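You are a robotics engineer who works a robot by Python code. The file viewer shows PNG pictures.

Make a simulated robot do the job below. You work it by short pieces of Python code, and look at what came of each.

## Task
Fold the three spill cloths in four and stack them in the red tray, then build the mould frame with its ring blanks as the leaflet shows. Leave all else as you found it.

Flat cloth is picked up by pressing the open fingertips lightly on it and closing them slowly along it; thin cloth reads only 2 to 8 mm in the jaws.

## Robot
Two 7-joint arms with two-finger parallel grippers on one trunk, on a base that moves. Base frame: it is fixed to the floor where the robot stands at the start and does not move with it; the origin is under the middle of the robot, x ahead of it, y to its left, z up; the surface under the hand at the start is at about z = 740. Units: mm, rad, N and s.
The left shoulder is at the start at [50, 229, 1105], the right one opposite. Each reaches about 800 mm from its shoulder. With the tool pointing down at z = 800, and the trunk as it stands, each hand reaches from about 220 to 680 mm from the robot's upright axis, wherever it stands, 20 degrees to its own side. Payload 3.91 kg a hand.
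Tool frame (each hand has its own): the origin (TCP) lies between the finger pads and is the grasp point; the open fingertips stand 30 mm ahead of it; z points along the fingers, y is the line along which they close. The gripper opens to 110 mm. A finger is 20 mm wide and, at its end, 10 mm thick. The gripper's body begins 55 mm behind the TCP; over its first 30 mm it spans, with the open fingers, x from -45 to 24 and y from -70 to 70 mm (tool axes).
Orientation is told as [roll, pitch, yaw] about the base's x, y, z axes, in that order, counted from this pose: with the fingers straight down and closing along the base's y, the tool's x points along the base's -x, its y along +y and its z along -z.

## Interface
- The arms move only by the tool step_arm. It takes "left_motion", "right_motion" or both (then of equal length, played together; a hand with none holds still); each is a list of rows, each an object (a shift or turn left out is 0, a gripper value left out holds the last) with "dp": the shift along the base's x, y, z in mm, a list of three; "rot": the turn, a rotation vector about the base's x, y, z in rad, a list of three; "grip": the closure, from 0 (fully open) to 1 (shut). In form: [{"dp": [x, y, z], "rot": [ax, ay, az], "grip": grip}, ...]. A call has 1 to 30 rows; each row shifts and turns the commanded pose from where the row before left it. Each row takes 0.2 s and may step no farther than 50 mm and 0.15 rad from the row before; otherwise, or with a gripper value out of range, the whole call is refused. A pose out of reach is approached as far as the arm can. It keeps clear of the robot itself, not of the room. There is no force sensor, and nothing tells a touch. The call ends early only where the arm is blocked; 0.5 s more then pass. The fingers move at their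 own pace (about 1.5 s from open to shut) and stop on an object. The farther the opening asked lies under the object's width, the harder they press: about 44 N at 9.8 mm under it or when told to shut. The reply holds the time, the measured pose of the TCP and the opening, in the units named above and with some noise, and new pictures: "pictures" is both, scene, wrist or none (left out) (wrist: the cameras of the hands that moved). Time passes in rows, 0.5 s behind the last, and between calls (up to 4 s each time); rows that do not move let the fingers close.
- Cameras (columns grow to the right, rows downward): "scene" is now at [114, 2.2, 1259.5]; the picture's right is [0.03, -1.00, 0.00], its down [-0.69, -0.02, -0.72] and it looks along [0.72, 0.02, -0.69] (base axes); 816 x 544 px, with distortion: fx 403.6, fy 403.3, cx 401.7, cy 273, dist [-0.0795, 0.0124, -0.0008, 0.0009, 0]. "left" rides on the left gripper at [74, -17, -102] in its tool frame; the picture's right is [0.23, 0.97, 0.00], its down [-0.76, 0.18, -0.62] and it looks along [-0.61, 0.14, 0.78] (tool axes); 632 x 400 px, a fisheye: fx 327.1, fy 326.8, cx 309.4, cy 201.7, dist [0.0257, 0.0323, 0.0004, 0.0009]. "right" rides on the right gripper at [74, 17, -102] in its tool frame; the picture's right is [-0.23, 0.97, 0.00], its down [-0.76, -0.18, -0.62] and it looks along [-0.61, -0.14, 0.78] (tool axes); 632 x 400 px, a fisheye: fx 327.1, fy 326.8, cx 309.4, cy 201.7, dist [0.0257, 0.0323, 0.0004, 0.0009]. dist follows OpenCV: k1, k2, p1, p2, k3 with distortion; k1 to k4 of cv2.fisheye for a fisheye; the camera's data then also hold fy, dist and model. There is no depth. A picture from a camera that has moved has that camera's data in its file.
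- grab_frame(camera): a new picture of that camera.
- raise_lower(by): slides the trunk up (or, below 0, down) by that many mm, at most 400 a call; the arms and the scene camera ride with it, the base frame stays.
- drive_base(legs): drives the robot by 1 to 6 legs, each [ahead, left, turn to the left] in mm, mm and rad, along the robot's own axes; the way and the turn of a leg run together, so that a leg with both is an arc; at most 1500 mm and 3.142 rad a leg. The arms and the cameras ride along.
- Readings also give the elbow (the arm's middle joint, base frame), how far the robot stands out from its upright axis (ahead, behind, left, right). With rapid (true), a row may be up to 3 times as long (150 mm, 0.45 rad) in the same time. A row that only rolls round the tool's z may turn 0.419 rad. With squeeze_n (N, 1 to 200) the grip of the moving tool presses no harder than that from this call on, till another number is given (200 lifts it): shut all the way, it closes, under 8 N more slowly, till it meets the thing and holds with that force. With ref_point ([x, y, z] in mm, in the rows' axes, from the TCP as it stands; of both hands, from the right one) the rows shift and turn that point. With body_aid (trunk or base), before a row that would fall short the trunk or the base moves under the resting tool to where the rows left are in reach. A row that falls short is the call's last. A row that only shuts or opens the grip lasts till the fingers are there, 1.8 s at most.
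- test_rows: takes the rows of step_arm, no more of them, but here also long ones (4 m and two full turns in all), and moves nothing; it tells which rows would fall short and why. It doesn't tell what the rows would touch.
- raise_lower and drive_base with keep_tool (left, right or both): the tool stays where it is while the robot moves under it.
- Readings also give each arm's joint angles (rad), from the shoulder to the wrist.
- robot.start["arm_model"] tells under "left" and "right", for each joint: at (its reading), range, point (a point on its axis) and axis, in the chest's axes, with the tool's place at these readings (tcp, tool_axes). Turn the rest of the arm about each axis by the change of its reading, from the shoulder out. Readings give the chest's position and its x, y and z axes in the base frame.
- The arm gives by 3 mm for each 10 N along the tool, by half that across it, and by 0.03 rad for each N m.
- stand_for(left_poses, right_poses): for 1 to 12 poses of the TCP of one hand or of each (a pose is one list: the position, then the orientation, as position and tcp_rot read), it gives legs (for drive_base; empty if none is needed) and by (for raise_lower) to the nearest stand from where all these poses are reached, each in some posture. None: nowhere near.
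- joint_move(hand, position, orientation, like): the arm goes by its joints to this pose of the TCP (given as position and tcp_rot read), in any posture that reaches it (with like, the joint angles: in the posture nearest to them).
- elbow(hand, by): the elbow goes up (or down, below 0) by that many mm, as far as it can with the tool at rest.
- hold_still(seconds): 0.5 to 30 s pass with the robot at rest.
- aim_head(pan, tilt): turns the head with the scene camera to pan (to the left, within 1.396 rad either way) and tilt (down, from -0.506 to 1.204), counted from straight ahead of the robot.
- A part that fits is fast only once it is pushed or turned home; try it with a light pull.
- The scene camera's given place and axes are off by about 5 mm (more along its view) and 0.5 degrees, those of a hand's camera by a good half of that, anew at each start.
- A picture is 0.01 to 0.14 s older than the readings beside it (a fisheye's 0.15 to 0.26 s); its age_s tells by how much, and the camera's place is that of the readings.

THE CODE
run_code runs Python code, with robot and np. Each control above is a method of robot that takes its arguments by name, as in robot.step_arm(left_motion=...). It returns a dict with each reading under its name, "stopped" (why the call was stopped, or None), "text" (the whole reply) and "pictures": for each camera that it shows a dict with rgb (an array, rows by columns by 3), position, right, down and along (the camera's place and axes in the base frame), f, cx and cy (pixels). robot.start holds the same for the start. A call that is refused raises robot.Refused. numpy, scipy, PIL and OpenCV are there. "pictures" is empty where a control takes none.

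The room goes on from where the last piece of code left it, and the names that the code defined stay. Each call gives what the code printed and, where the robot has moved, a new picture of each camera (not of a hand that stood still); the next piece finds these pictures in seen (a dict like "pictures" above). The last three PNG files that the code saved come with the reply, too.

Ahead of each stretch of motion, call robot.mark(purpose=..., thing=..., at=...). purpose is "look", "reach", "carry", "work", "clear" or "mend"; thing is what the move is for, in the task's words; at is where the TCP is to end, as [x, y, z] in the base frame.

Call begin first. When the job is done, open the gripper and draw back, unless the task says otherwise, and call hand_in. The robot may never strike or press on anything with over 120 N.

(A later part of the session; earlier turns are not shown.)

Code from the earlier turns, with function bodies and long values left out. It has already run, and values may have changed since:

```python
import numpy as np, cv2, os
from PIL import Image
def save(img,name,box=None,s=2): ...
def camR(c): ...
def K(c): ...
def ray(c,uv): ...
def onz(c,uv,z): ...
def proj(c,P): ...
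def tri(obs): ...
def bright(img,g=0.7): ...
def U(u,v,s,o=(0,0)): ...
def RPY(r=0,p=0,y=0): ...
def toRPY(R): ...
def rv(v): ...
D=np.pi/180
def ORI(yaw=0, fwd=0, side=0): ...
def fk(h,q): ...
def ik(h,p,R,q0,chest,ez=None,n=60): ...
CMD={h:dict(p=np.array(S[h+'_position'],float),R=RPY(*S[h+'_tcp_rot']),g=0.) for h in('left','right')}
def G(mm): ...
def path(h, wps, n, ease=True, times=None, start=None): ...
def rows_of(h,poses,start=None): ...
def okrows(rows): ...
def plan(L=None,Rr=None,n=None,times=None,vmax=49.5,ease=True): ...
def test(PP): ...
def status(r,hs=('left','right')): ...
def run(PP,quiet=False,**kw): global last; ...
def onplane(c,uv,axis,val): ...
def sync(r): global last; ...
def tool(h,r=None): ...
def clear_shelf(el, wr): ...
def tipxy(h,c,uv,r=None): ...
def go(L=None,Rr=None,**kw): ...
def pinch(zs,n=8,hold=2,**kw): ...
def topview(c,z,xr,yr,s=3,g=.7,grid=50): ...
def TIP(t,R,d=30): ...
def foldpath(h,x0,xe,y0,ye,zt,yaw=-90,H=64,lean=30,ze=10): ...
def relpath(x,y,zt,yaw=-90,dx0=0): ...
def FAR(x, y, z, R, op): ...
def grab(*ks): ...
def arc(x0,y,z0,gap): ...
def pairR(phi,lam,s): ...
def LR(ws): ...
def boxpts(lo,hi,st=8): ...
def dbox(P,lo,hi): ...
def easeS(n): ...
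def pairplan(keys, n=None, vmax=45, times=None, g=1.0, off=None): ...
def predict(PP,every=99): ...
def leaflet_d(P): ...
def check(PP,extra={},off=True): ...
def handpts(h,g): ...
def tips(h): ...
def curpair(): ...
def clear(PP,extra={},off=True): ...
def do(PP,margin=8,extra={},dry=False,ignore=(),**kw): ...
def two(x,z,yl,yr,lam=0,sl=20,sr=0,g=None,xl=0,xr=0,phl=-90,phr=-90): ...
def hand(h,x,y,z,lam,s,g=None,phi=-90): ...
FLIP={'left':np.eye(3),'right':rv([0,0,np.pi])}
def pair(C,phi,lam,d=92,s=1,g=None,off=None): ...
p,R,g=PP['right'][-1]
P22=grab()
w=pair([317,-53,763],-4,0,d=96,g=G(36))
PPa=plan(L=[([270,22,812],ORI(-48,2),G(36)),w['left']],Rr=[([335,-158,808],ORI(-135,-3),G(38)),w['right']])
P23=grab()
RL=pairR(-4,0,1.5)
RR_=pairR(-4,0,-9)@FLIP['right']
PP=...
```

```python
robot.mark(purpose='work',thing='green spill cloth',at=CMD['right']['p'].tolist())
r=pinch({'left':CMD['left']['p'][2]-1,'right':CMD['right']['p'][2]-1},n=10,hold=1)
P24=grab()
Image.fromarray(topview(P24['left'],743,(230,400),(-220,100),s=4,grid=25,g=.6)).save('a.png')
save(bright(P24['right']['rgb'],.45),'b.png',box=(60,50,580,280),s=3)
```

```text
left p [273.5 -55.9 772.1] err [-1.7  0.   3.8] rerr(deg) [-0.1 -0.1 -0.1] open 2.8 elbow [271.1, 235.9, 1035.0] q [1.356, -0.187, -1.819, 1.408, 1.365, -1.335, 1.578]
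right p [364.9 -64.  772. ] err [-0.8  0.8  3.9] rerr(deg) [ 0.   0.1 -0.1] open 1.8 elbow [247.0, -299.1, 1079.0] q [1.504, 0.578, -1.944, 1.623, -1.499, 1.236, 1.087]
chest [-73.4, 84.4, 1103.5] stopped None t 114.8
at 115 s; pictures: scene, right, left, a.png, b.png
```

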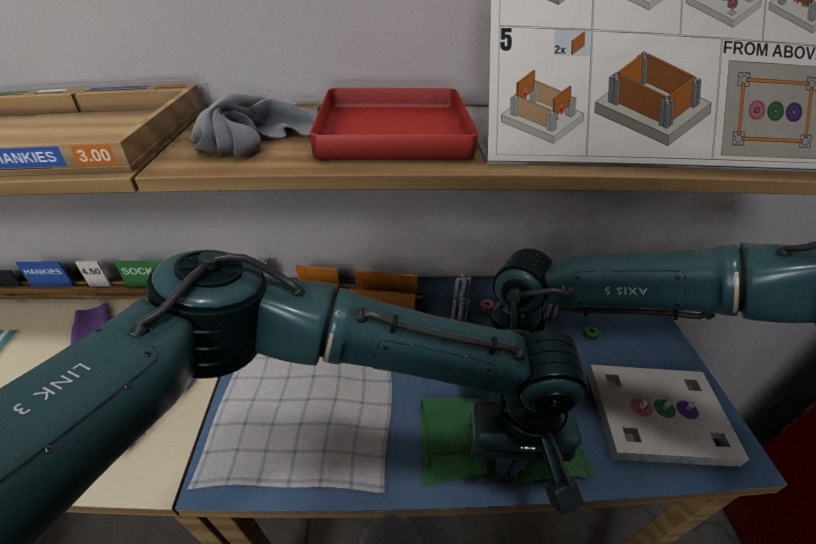

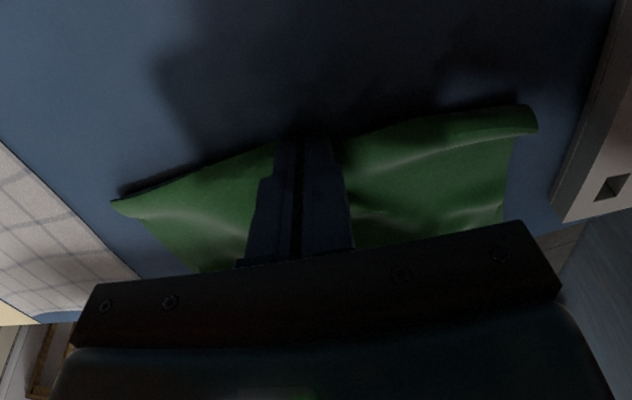

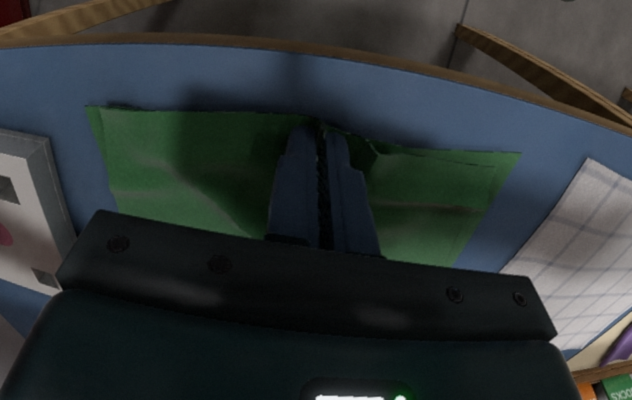

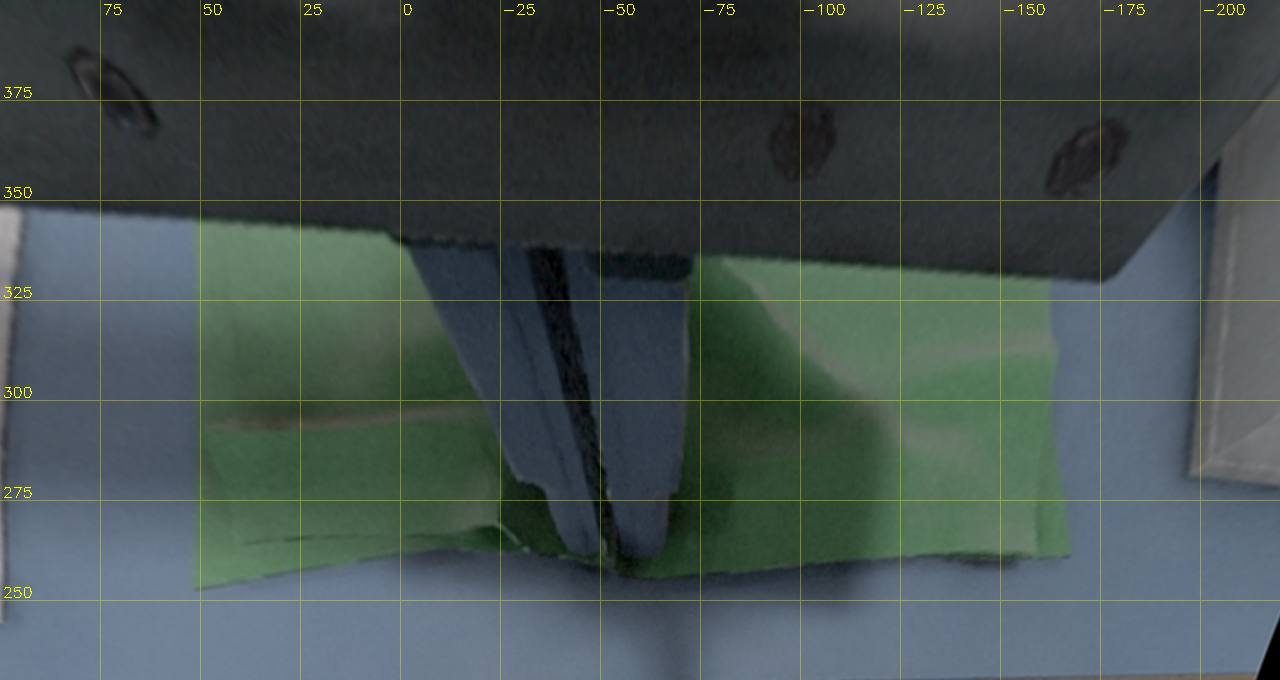

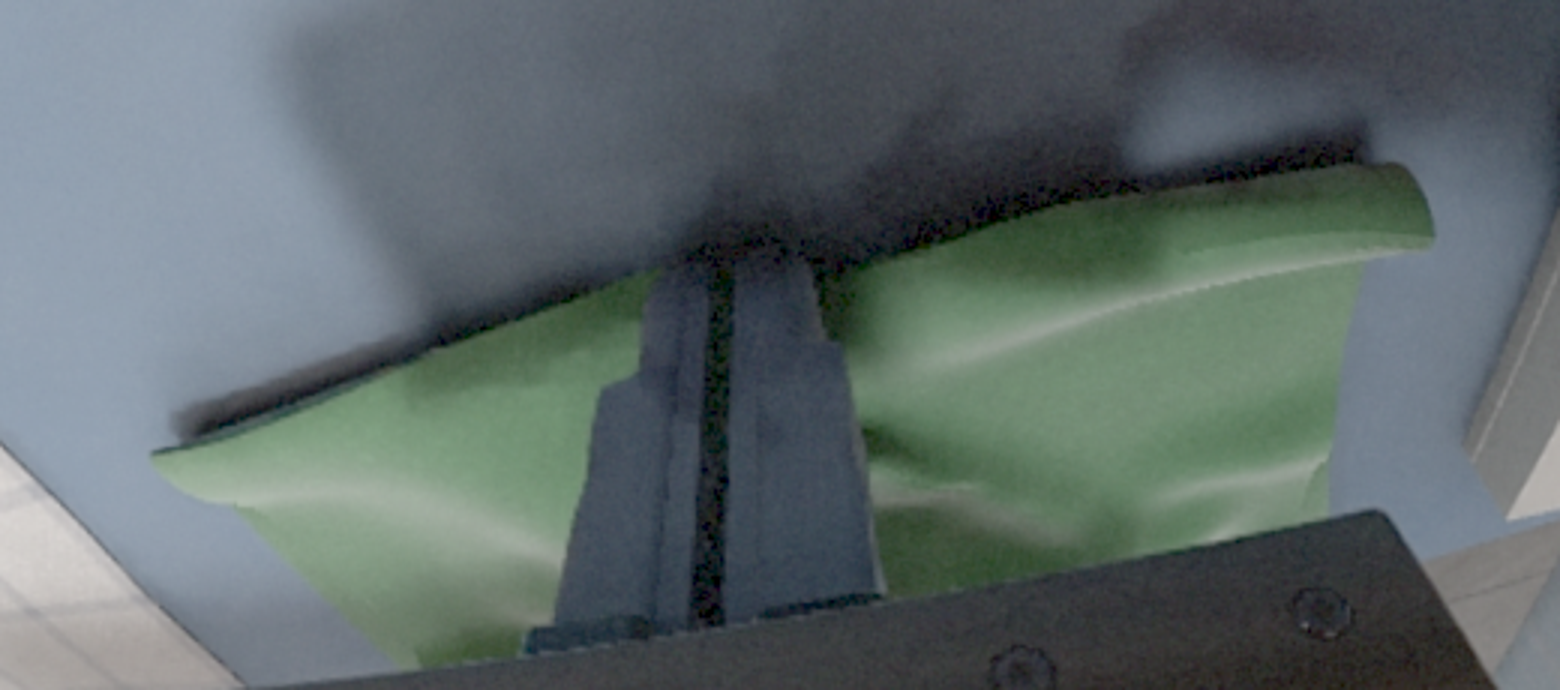

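```python
a,b=tips('left'),tips('right')
C0=np.array([318.,-53,743]); u=np.array([np.cos(-4*D),np.sin(-4*D),0])
SPL={'left':1.5,'right':-9}
OFFp={'left':a-(C0-u*45)+[0,0,3.6],'right':b-(C0+u*45)+[0,0,3.6]}; print(OFFp)
PP=pairplan([(318,-53,740,-4,0,90,1),(317,-53,752,-4,0,90,1),(314,-53,764,-5,0,90,1)],n=4,off=OFFp)
robot.mark(purpose='carry',thing='green spill cloth',at=[490,45,1125])
r=do(PP)
P25=grab()
save(bright(P25['left']['rgb'],.5),'a.png',box=(60,30,560,260),s=3)
save(bright(P25['right']['rgb'],.45),'b.png',box=(60,50,580,280),s=3)
```

```text
{'left': array([ 2.9, -6.1, -1.1]), 'right': array([-1.9, -8.4, -0.9])}
{'left zmin': (742, 0), 'right shelf': (39, 3), 'right zmin': (742, 0), 'hands': (14, 3)}
4 rows: every row is in reach
left p [271.5 -54.1 793.6] err [0.2 1.  0.7] rerr(deg) [-0.1  0.   0. ] open 2.2 elbow [274.0, 240.9, 1045.1] q [1.391, -0.171, -1.784, 1.457, 1.386, -1.372, 1.581]
right p [360.8 -65.7 793. ] err [-0.8 -0.   0.3] rerr(deg) [-0.1  0.1 -0.1] open 1.8 elbow [243.0, -306.0, 1090.0] q [1.545, 0.606, -1.929, 1.676, -1.482, 1.271, 1.124]
chest [-72.3, 83.9, 1103.5] stopped None t 116.1
at 116 s; pictures: scene, right, left, a.png, b.png
```

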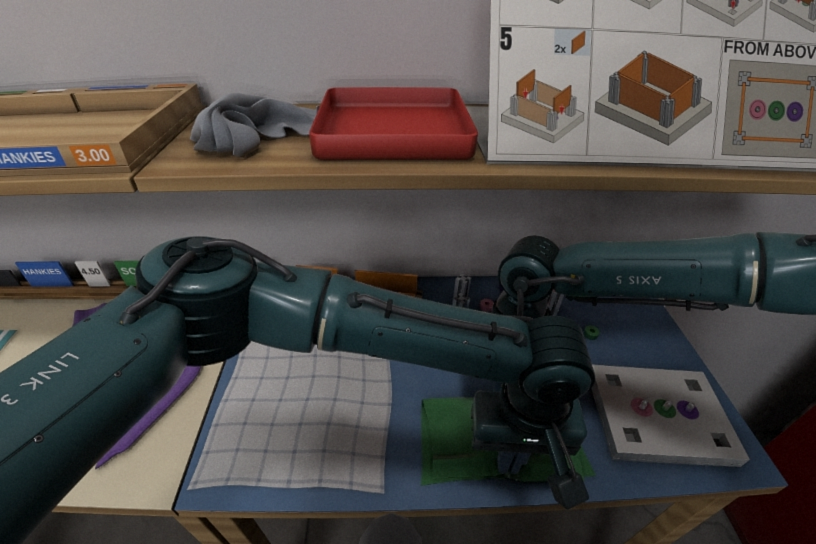

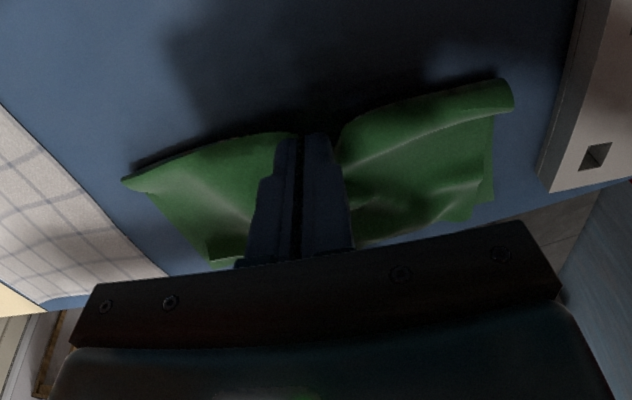

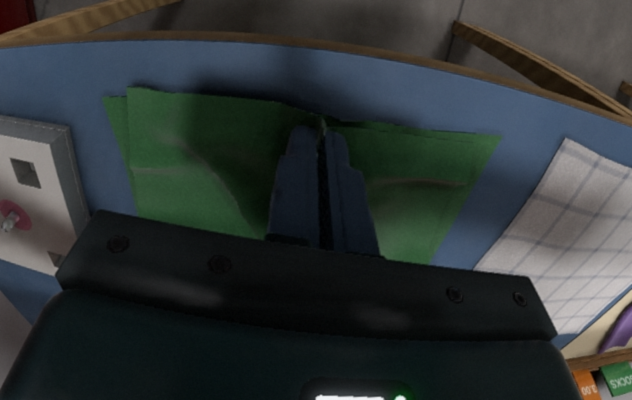

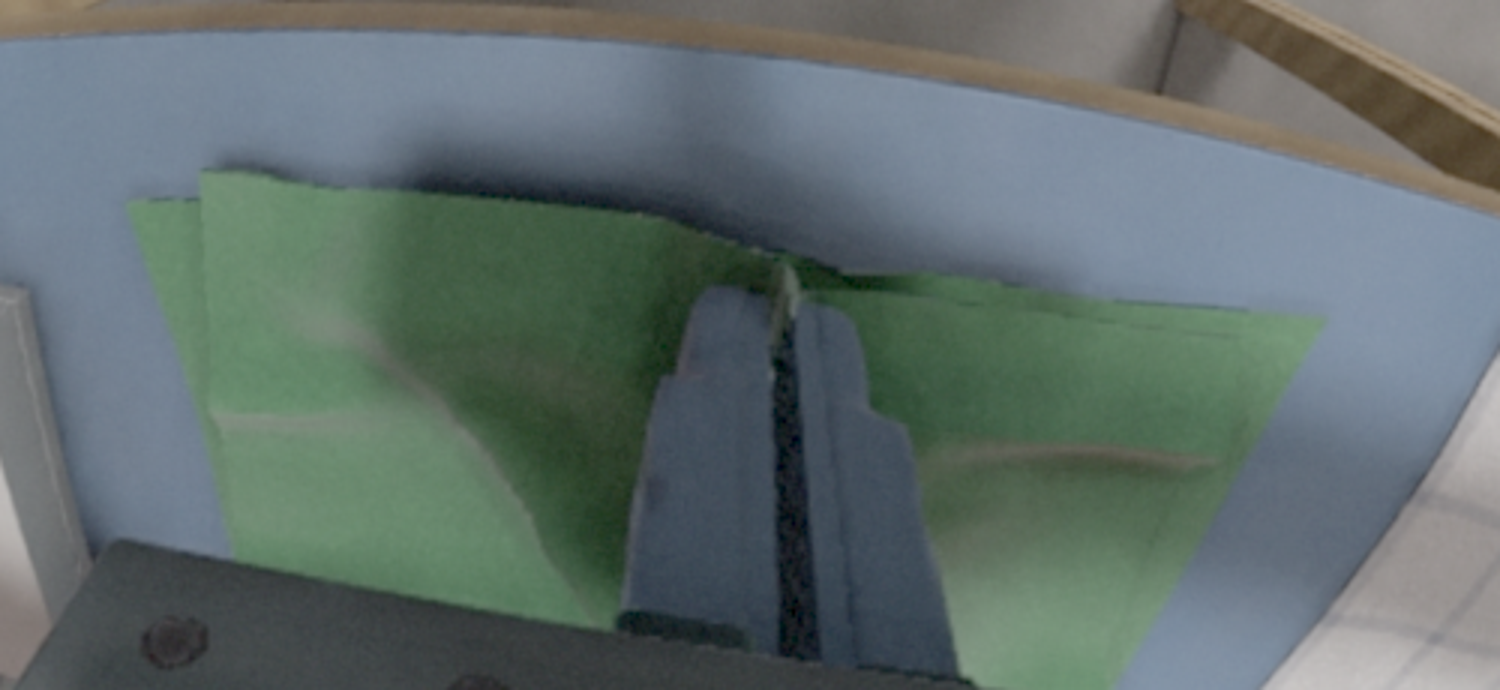

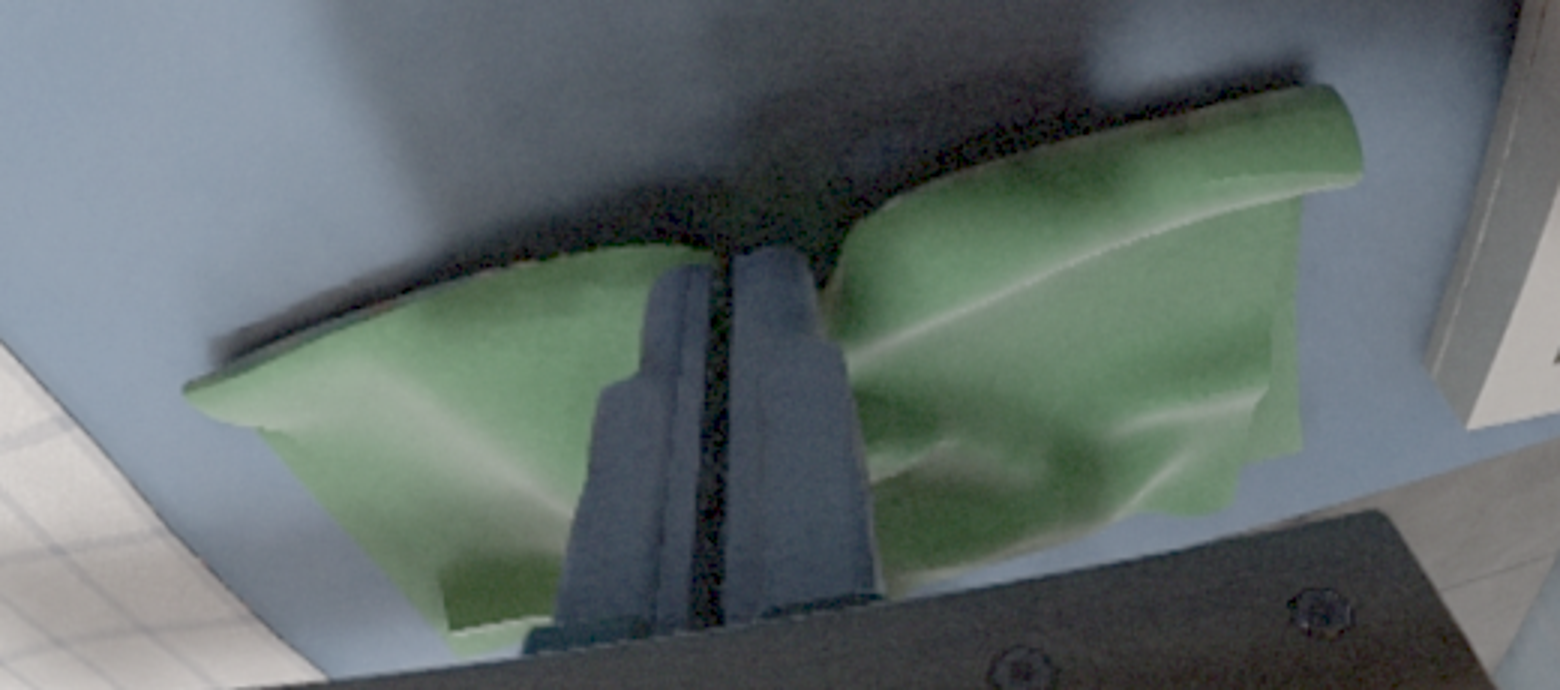

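```python
robot.mark(purpose='mend',thing='green spill cloth',at=[365,-64,772])
PP={'left':[],'right':[]}
base={'left':(np.array([276.5,-56,739.3]),RL),'right':(np.array([360,-64.5,739.5]),RR_)}
for h,(t,R) in base.items():
    t0=tips(h)
    seq=[(.45,0),(.72,6),(.8,18),(.85,26),(1,28),(1,34),(1,41),(1,48),(1,55),(1,62),(1,66),(1,66)]
    for f,op in seq: PP[h].append((TIP(t0+(t-t0)*f,R),R,G(op)))
r=do(PP)
P26=grab()
Image.fromarray(topview(P26['left'],743,(230,400),(-220,100),s=4,grid=25,g=.6)).save('a.png')
save(bright(P26['right']['rgb'],.45),'b.png',box=(60,50,580,280),s=3)
```

```text
{'left zmin': (738, 4), 'right zmin': (738, 11), 'hands': (12, 3)}
12 rows: every row is in reach
left p [274.7 -56.6 772. ] err [-1.  -0.7  2.7] rerr(deg) [ 0.1  0.1 -0. ] open 66.2 elbow [270.2, 235.1, 1036.0] q [1.353, -0.192, -1.82, 1.396, 1.367, -1.335, 1.573]
right p [363.7 -65.1 771.6] err [-1.  -0.3  2.5] rerr(deg) [ 0.2  0.1 -0.1] open 66.2 elbow [245.1, -299.9, 1077.9] q [1.496, 0.583, -1.939, 1.627, -1.508, 1.234, 1.089]
chest [-73.0, 84.1, 1105.6] stopped None t 118.5
at 119 s; pictures: scene, right, left, a.png, b.png
```

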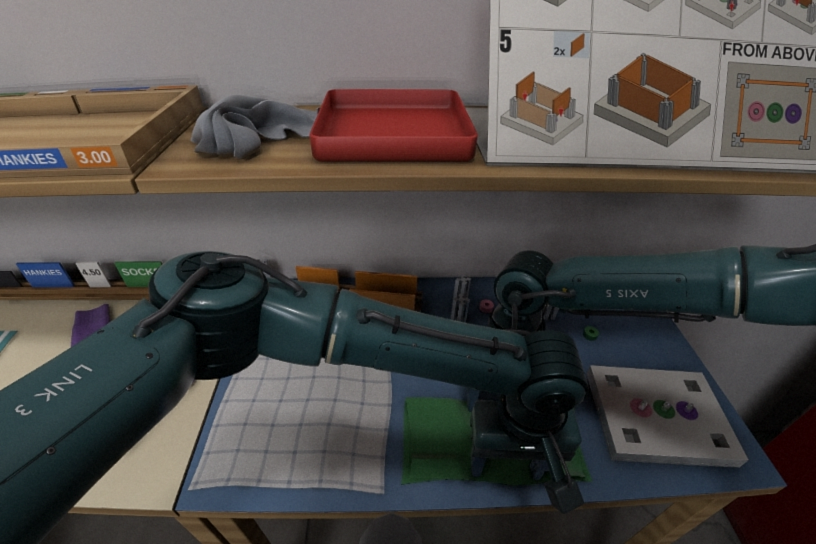

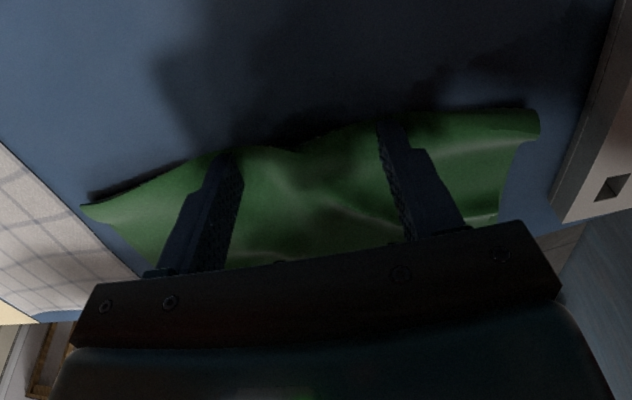

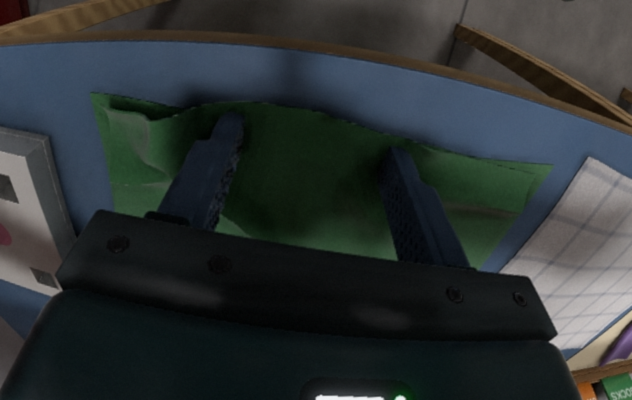

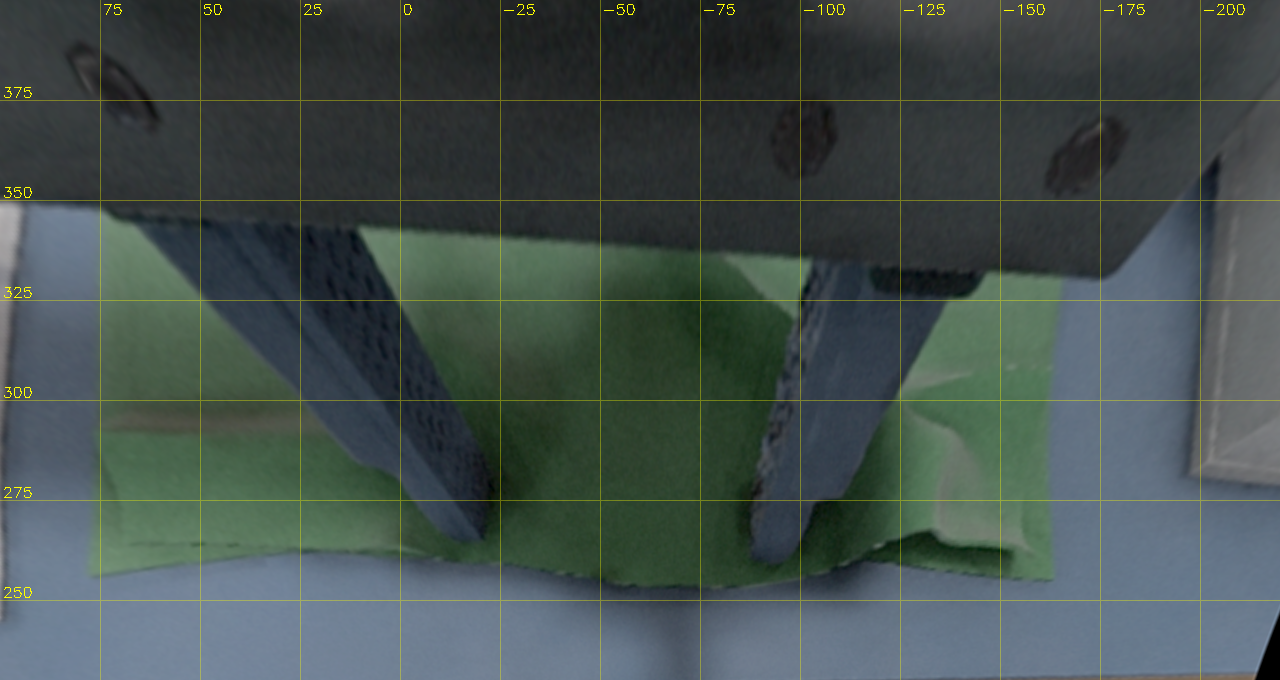

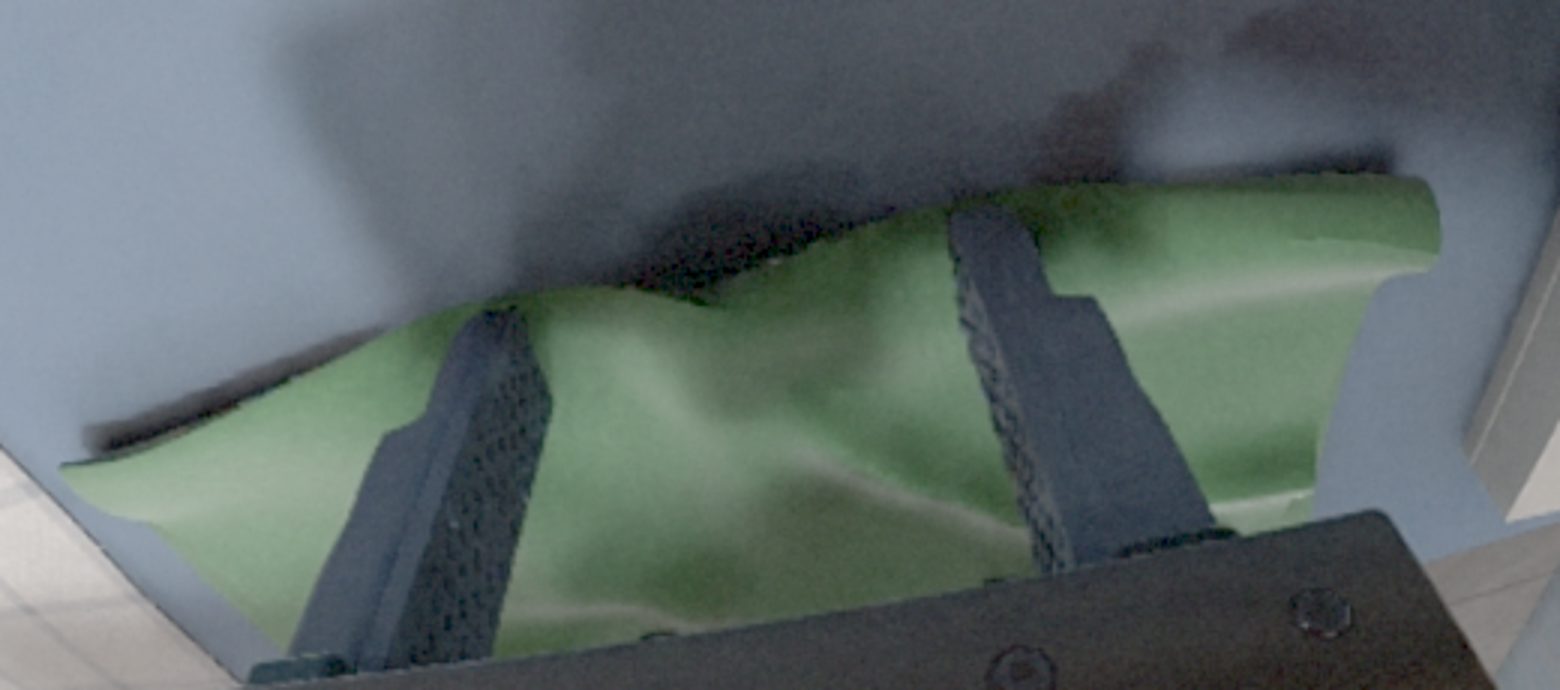

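```python
Image.fromarray(topview(P26['right'],745,(230,400),(-220,100),s=4,grid=25,g=.5)).save('a.png')
Image.fromarray(topview(P26['scene'],742,(230,400),(-220,100),s=4,grid=25,g=.6)).save('b.png')
```

```text
at 119 s; pictures: a.png, b.png
```

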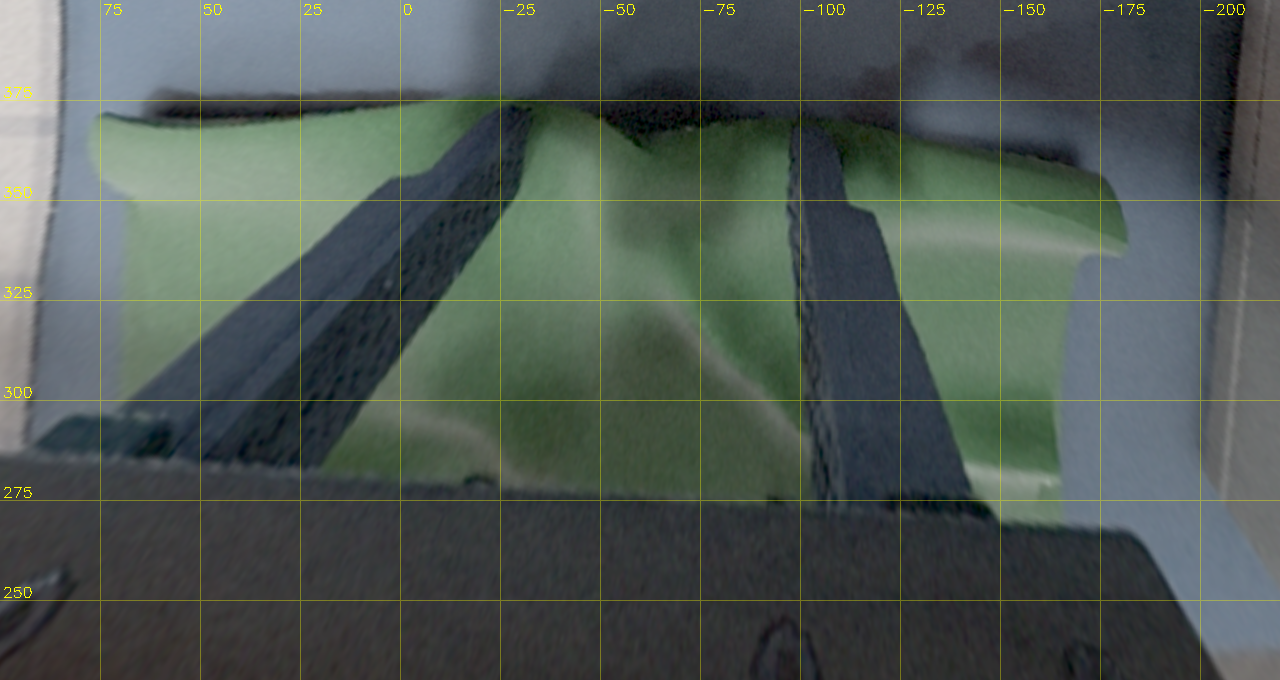

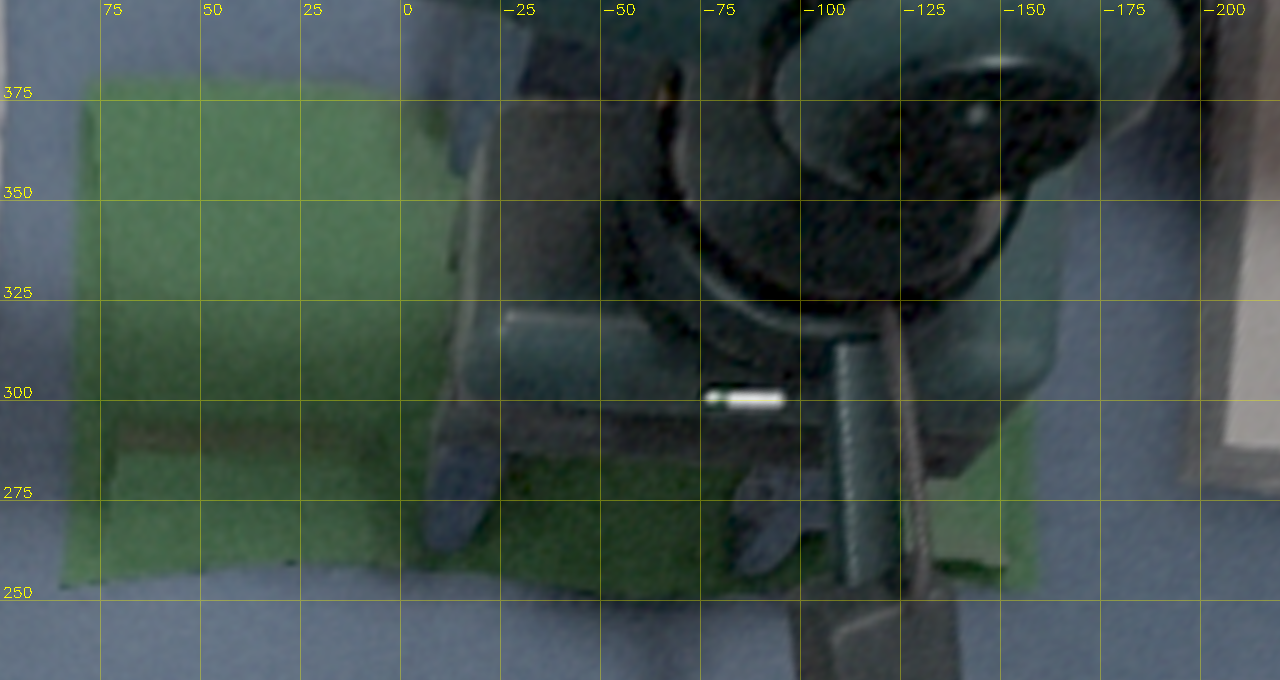

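```python
RL=pairR(-4,0.2,1.0); RR_=pairR(-4,0,-11)@FLIP['right']
tl=np.array([276.5,-46.5,738.]); tr=np.array([358,-53,739.])
PP=plan(L=[(CMD['left']['p']+[0,1,9],),(TIP(tl+[0,-1,11],RL),RL),(TIP(tl,RL),RL)],Rr=[(CMD['right']['p']+[0,1,11],),(TIP(tr+[0,-1,13],RR_),RR_),(TIP(tr,RR_),RR_)],n=6,times=[1,2,3])
r=do(PP)
robot.mark(purpose='work',thing='green spill cloth',at=CMD['right']['p'].tolist())
r=pinch({'left':CMD['left']['p'][2],'right':CMD['right']['p'][2]},n=16,hold=1)
P27=grab()
Image.fromarray(topview(P27['left'],743,(230,400),(-220,100),s=4,grid=25,g=.6)).save('a.png')
save(bright(P27['right']['rgb'],.45),'b.png',box=(60,50,580,280),s=3)
save(bright(P27['left']['rgb'],.5),'c.png',box=(160,70,480,230),s=5)
```

```text
{'left zmin': (737, 5), 'right zmin': (737, 5), 'hands': (12, 0)}
6 rows: every row is in reach
left p [275.4 -46.  771.7] err [-0.6  0.6  3.7] rerr(deg) [ 0.3  0.  -0. ] open 66.4 elbow [271.9, 244.0, 1035.0] q [1.351, -0.162, -1.819, 1.426, 1.365, -1.344, 1.573]
right p [362.5 -53.1 772. ] err [-1.2  0.3  3.6] rerr(deg) [ 0.1 -0.3 -0.1] open 66.4 elbow [250.0, -291.0, 1074.9] q [1.485, 0.548, -1.925, 1.597, -1.478, 1.255, 1.086]
chest [-73.3, 84.3, 1105.9] stopped None t 120.1
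left p [275.5 -45.8 771.8] err [-0.5  0.8  3.8] rerr(deg) [-0.2  0.2 -0.2] open 8.2 elbow [272.2, 246.0, 1034.1] q [1.347, -0.155, -1.812, 1.429, 1.363, -1.34, 1.564]
right p [362.9 -53.4 772. ] err [-0.8 -0.   3.6] rerr(deg) [-0.1  0.   0.1] open 3.2 elbow [250.8, -288.9, 1074.9] q [1.484, 0.545, -1.922, 1.588, -1.475, 1.264, 1.08]
chest [-73.3, 84.3, 1105.6] stopped None t 141.2
at 141 s; pictures: scene, right, left, a.png, b.png, c.png
```

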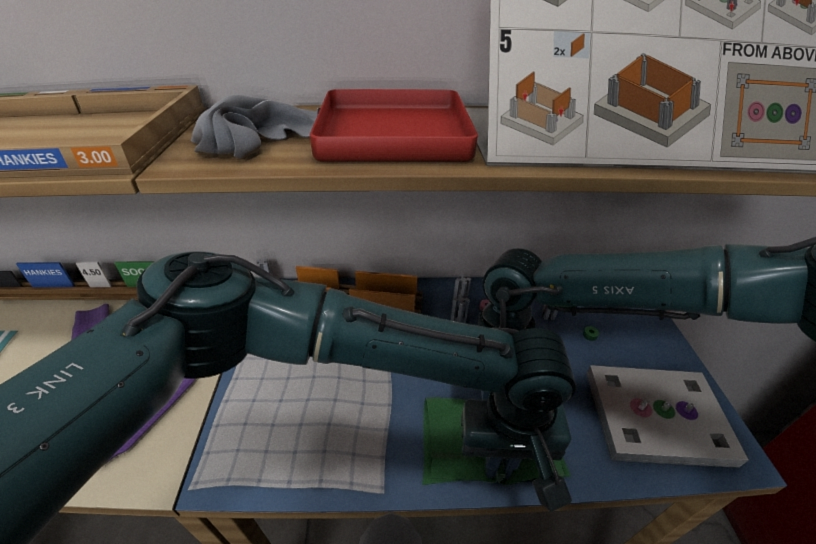

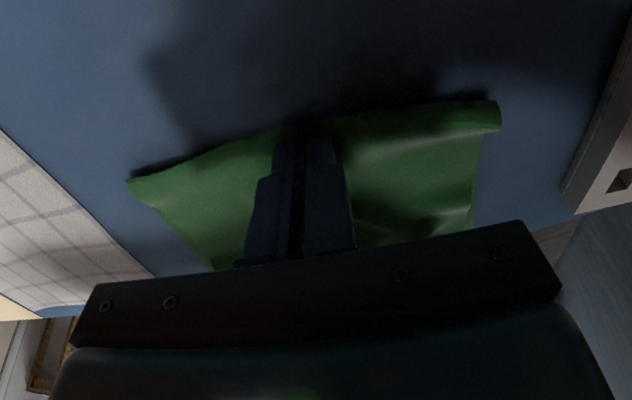

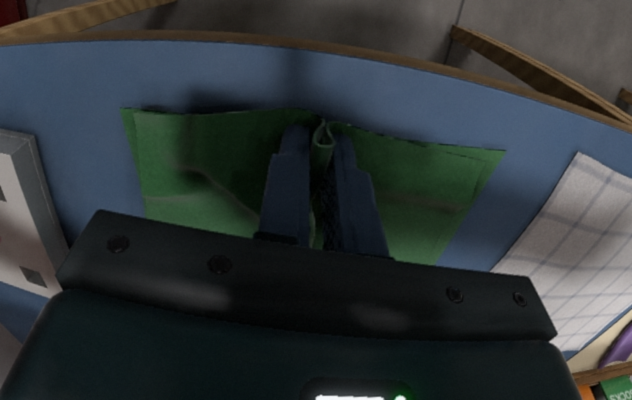

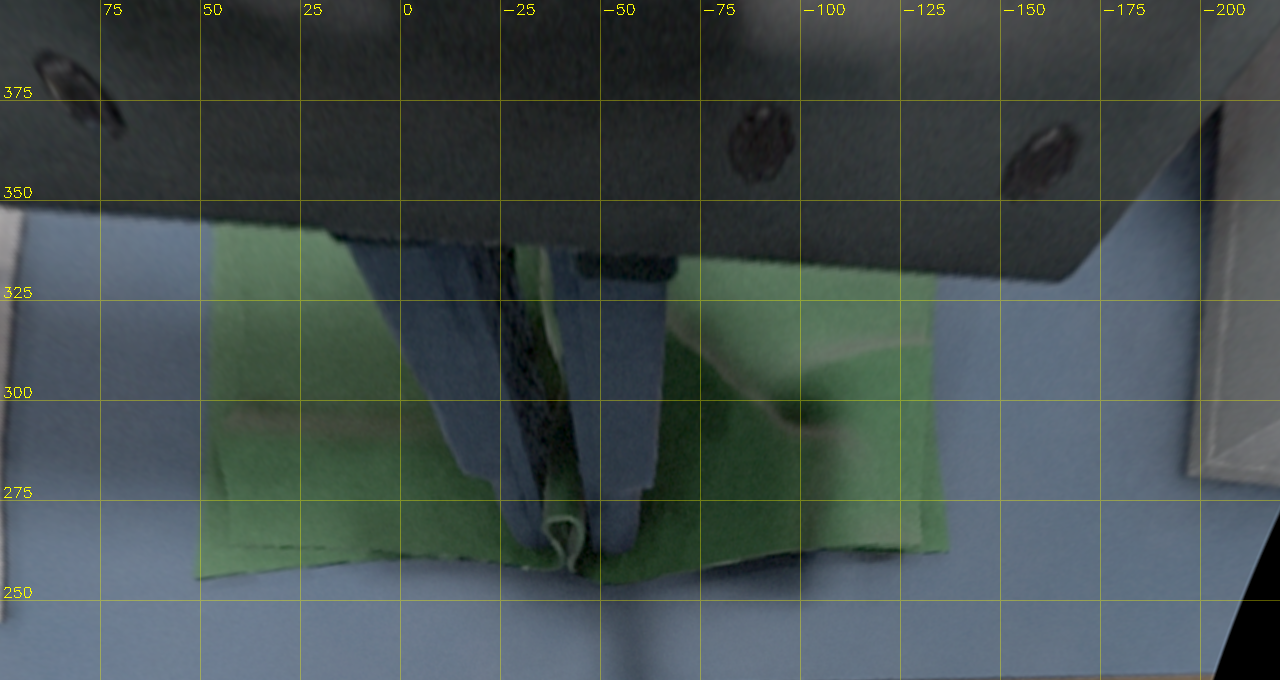

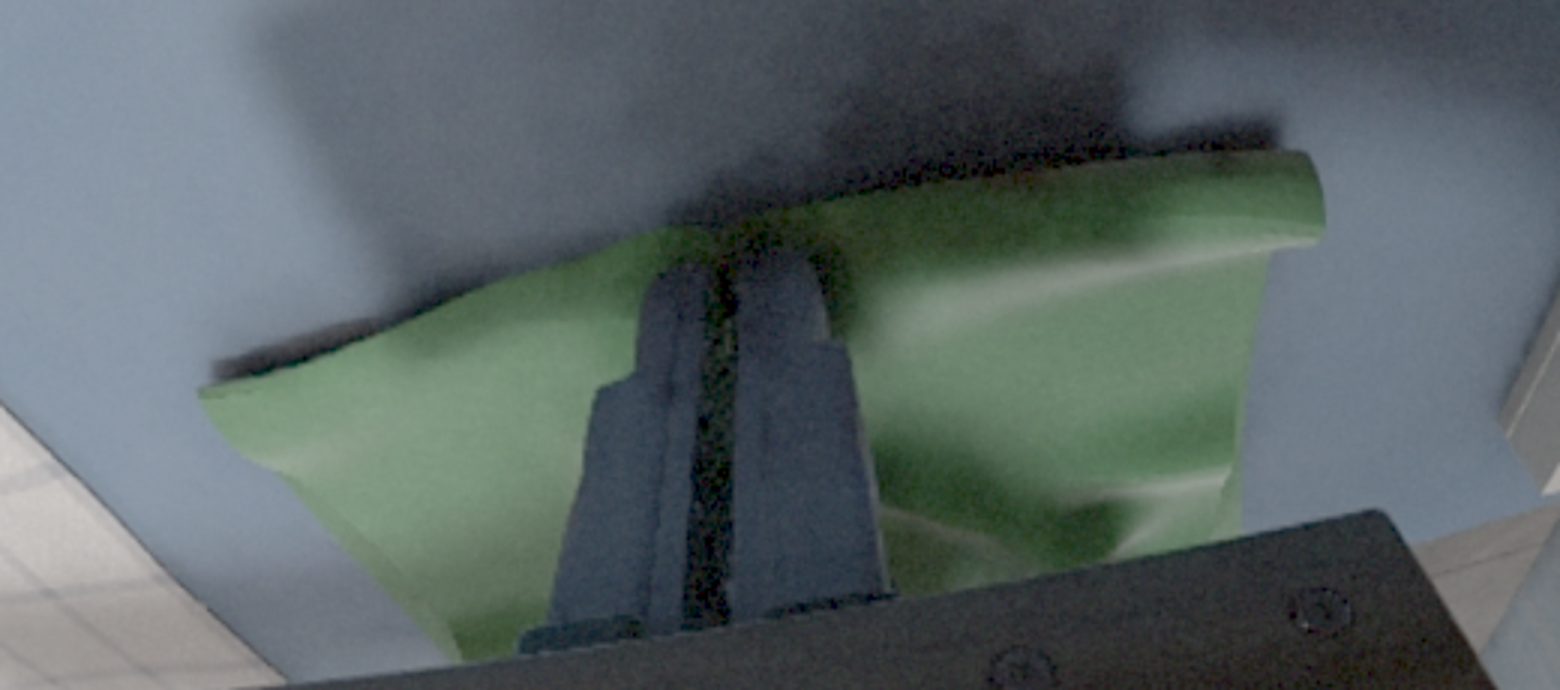

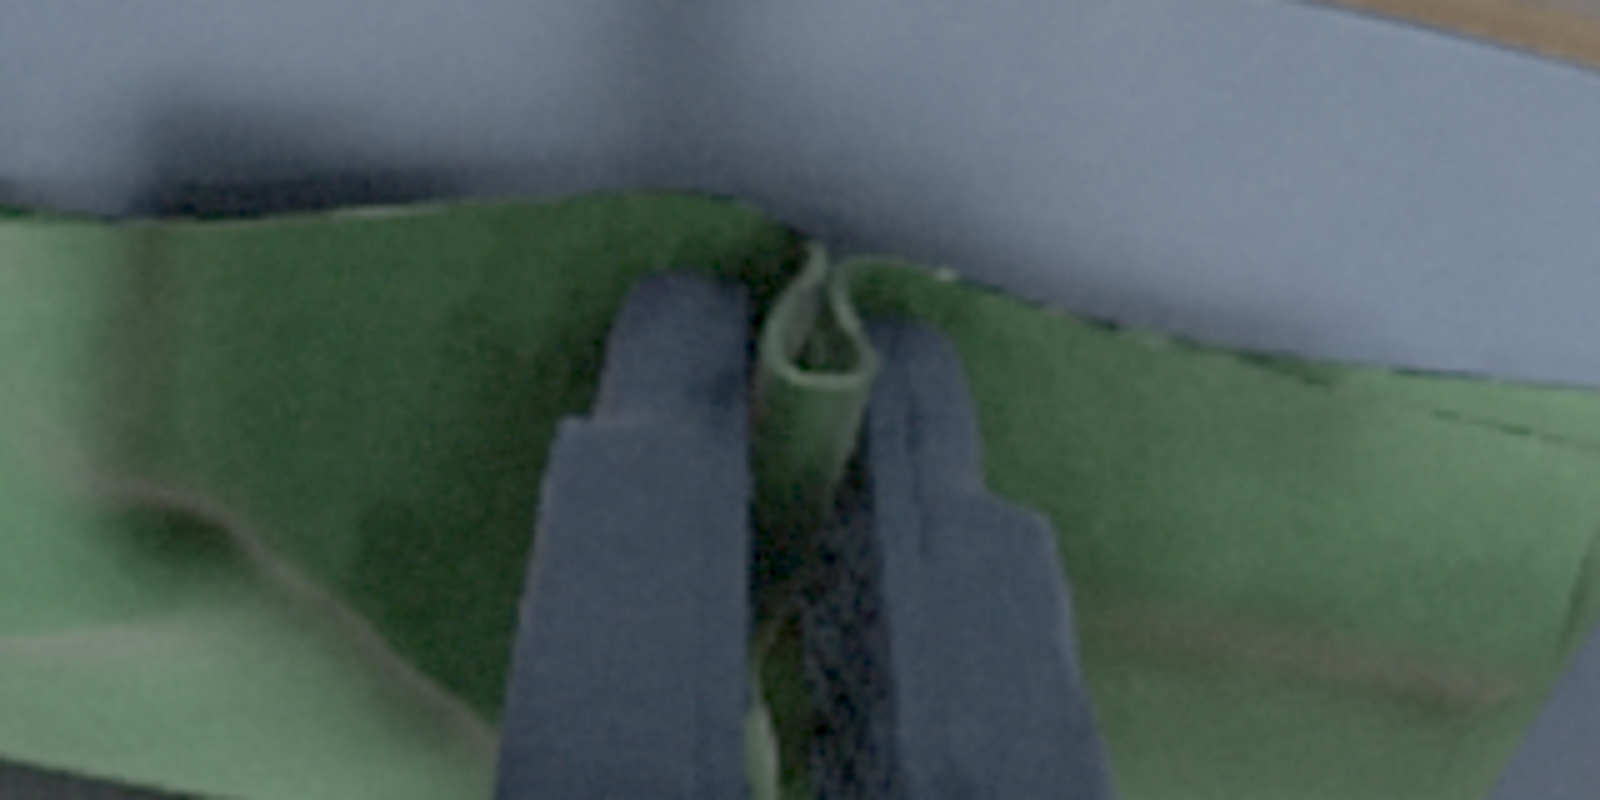

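```python
a,b=tips('left'),tips('right')
C0=np.array([317.,-44,743]); u=np.array([np.cos(-4*D),np.sin(-4*D),0])
SPL={'left':1.,'right':-11}
OFFp={'left':a-(C0-u*43)+[0,0,3.7],'right':b-(C0+u*43)+[0,0,3.6]}; print(OFFp)
PP=pairplan([(317,-44,740,-4,0,86,1),(316,-44,754,-4,0,86,1),(311,-44,770,-5,0,86,1)],n=4,off=OFFp)
robot.mark(purpose='carry',thing='green spill cloth',at=[490,45,1125])
r=do(PP)
P28=grab()
save(bright(P28['left']['rgb'],.5),'a.png',box=(60,30,560,260),s=3)
save(bright(P28['right']['rgb'],.45),'b.png',box=(60,50,580,280),s=3)
```

```text
{'left': array([ 2.4, -5.5, -1.3]), 'right': array([-1.9, -6. , -0.4])}
{'left zmin': (743, 0), 'right shelf': (33, 3), 'right zmin': (743, 0), 'hands': (12, 0), 'right forearm': (37, 3)}
4 rows: every row is in reach
left p [269.4 -44.8 799.2] err [-0.6  0.9  0.5] rerr(deg) [-0.1  0.2  0. ] open 8.0 elbow [277.1, 249.9, 1051.0] q [1.408, -0.143, -1.784, 1.499, 1.407, -1.37, 1.588]
right p [356.7 -54.7 799.4] err [-0.9 -0.5  0.4] rerr(deg) [-0.1 -0.1  0.1] open 3.2 elbow [248.1, -298.1, 1093.8] q [1.557, 0.576, -1.929, 1.665, -1.436, 1.285, 1.127]
chest [-72.1, 84.0, 1104.7] stopped None t 142.4
at 142 s; pictures: scene, right, left, a.png, b.png
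```

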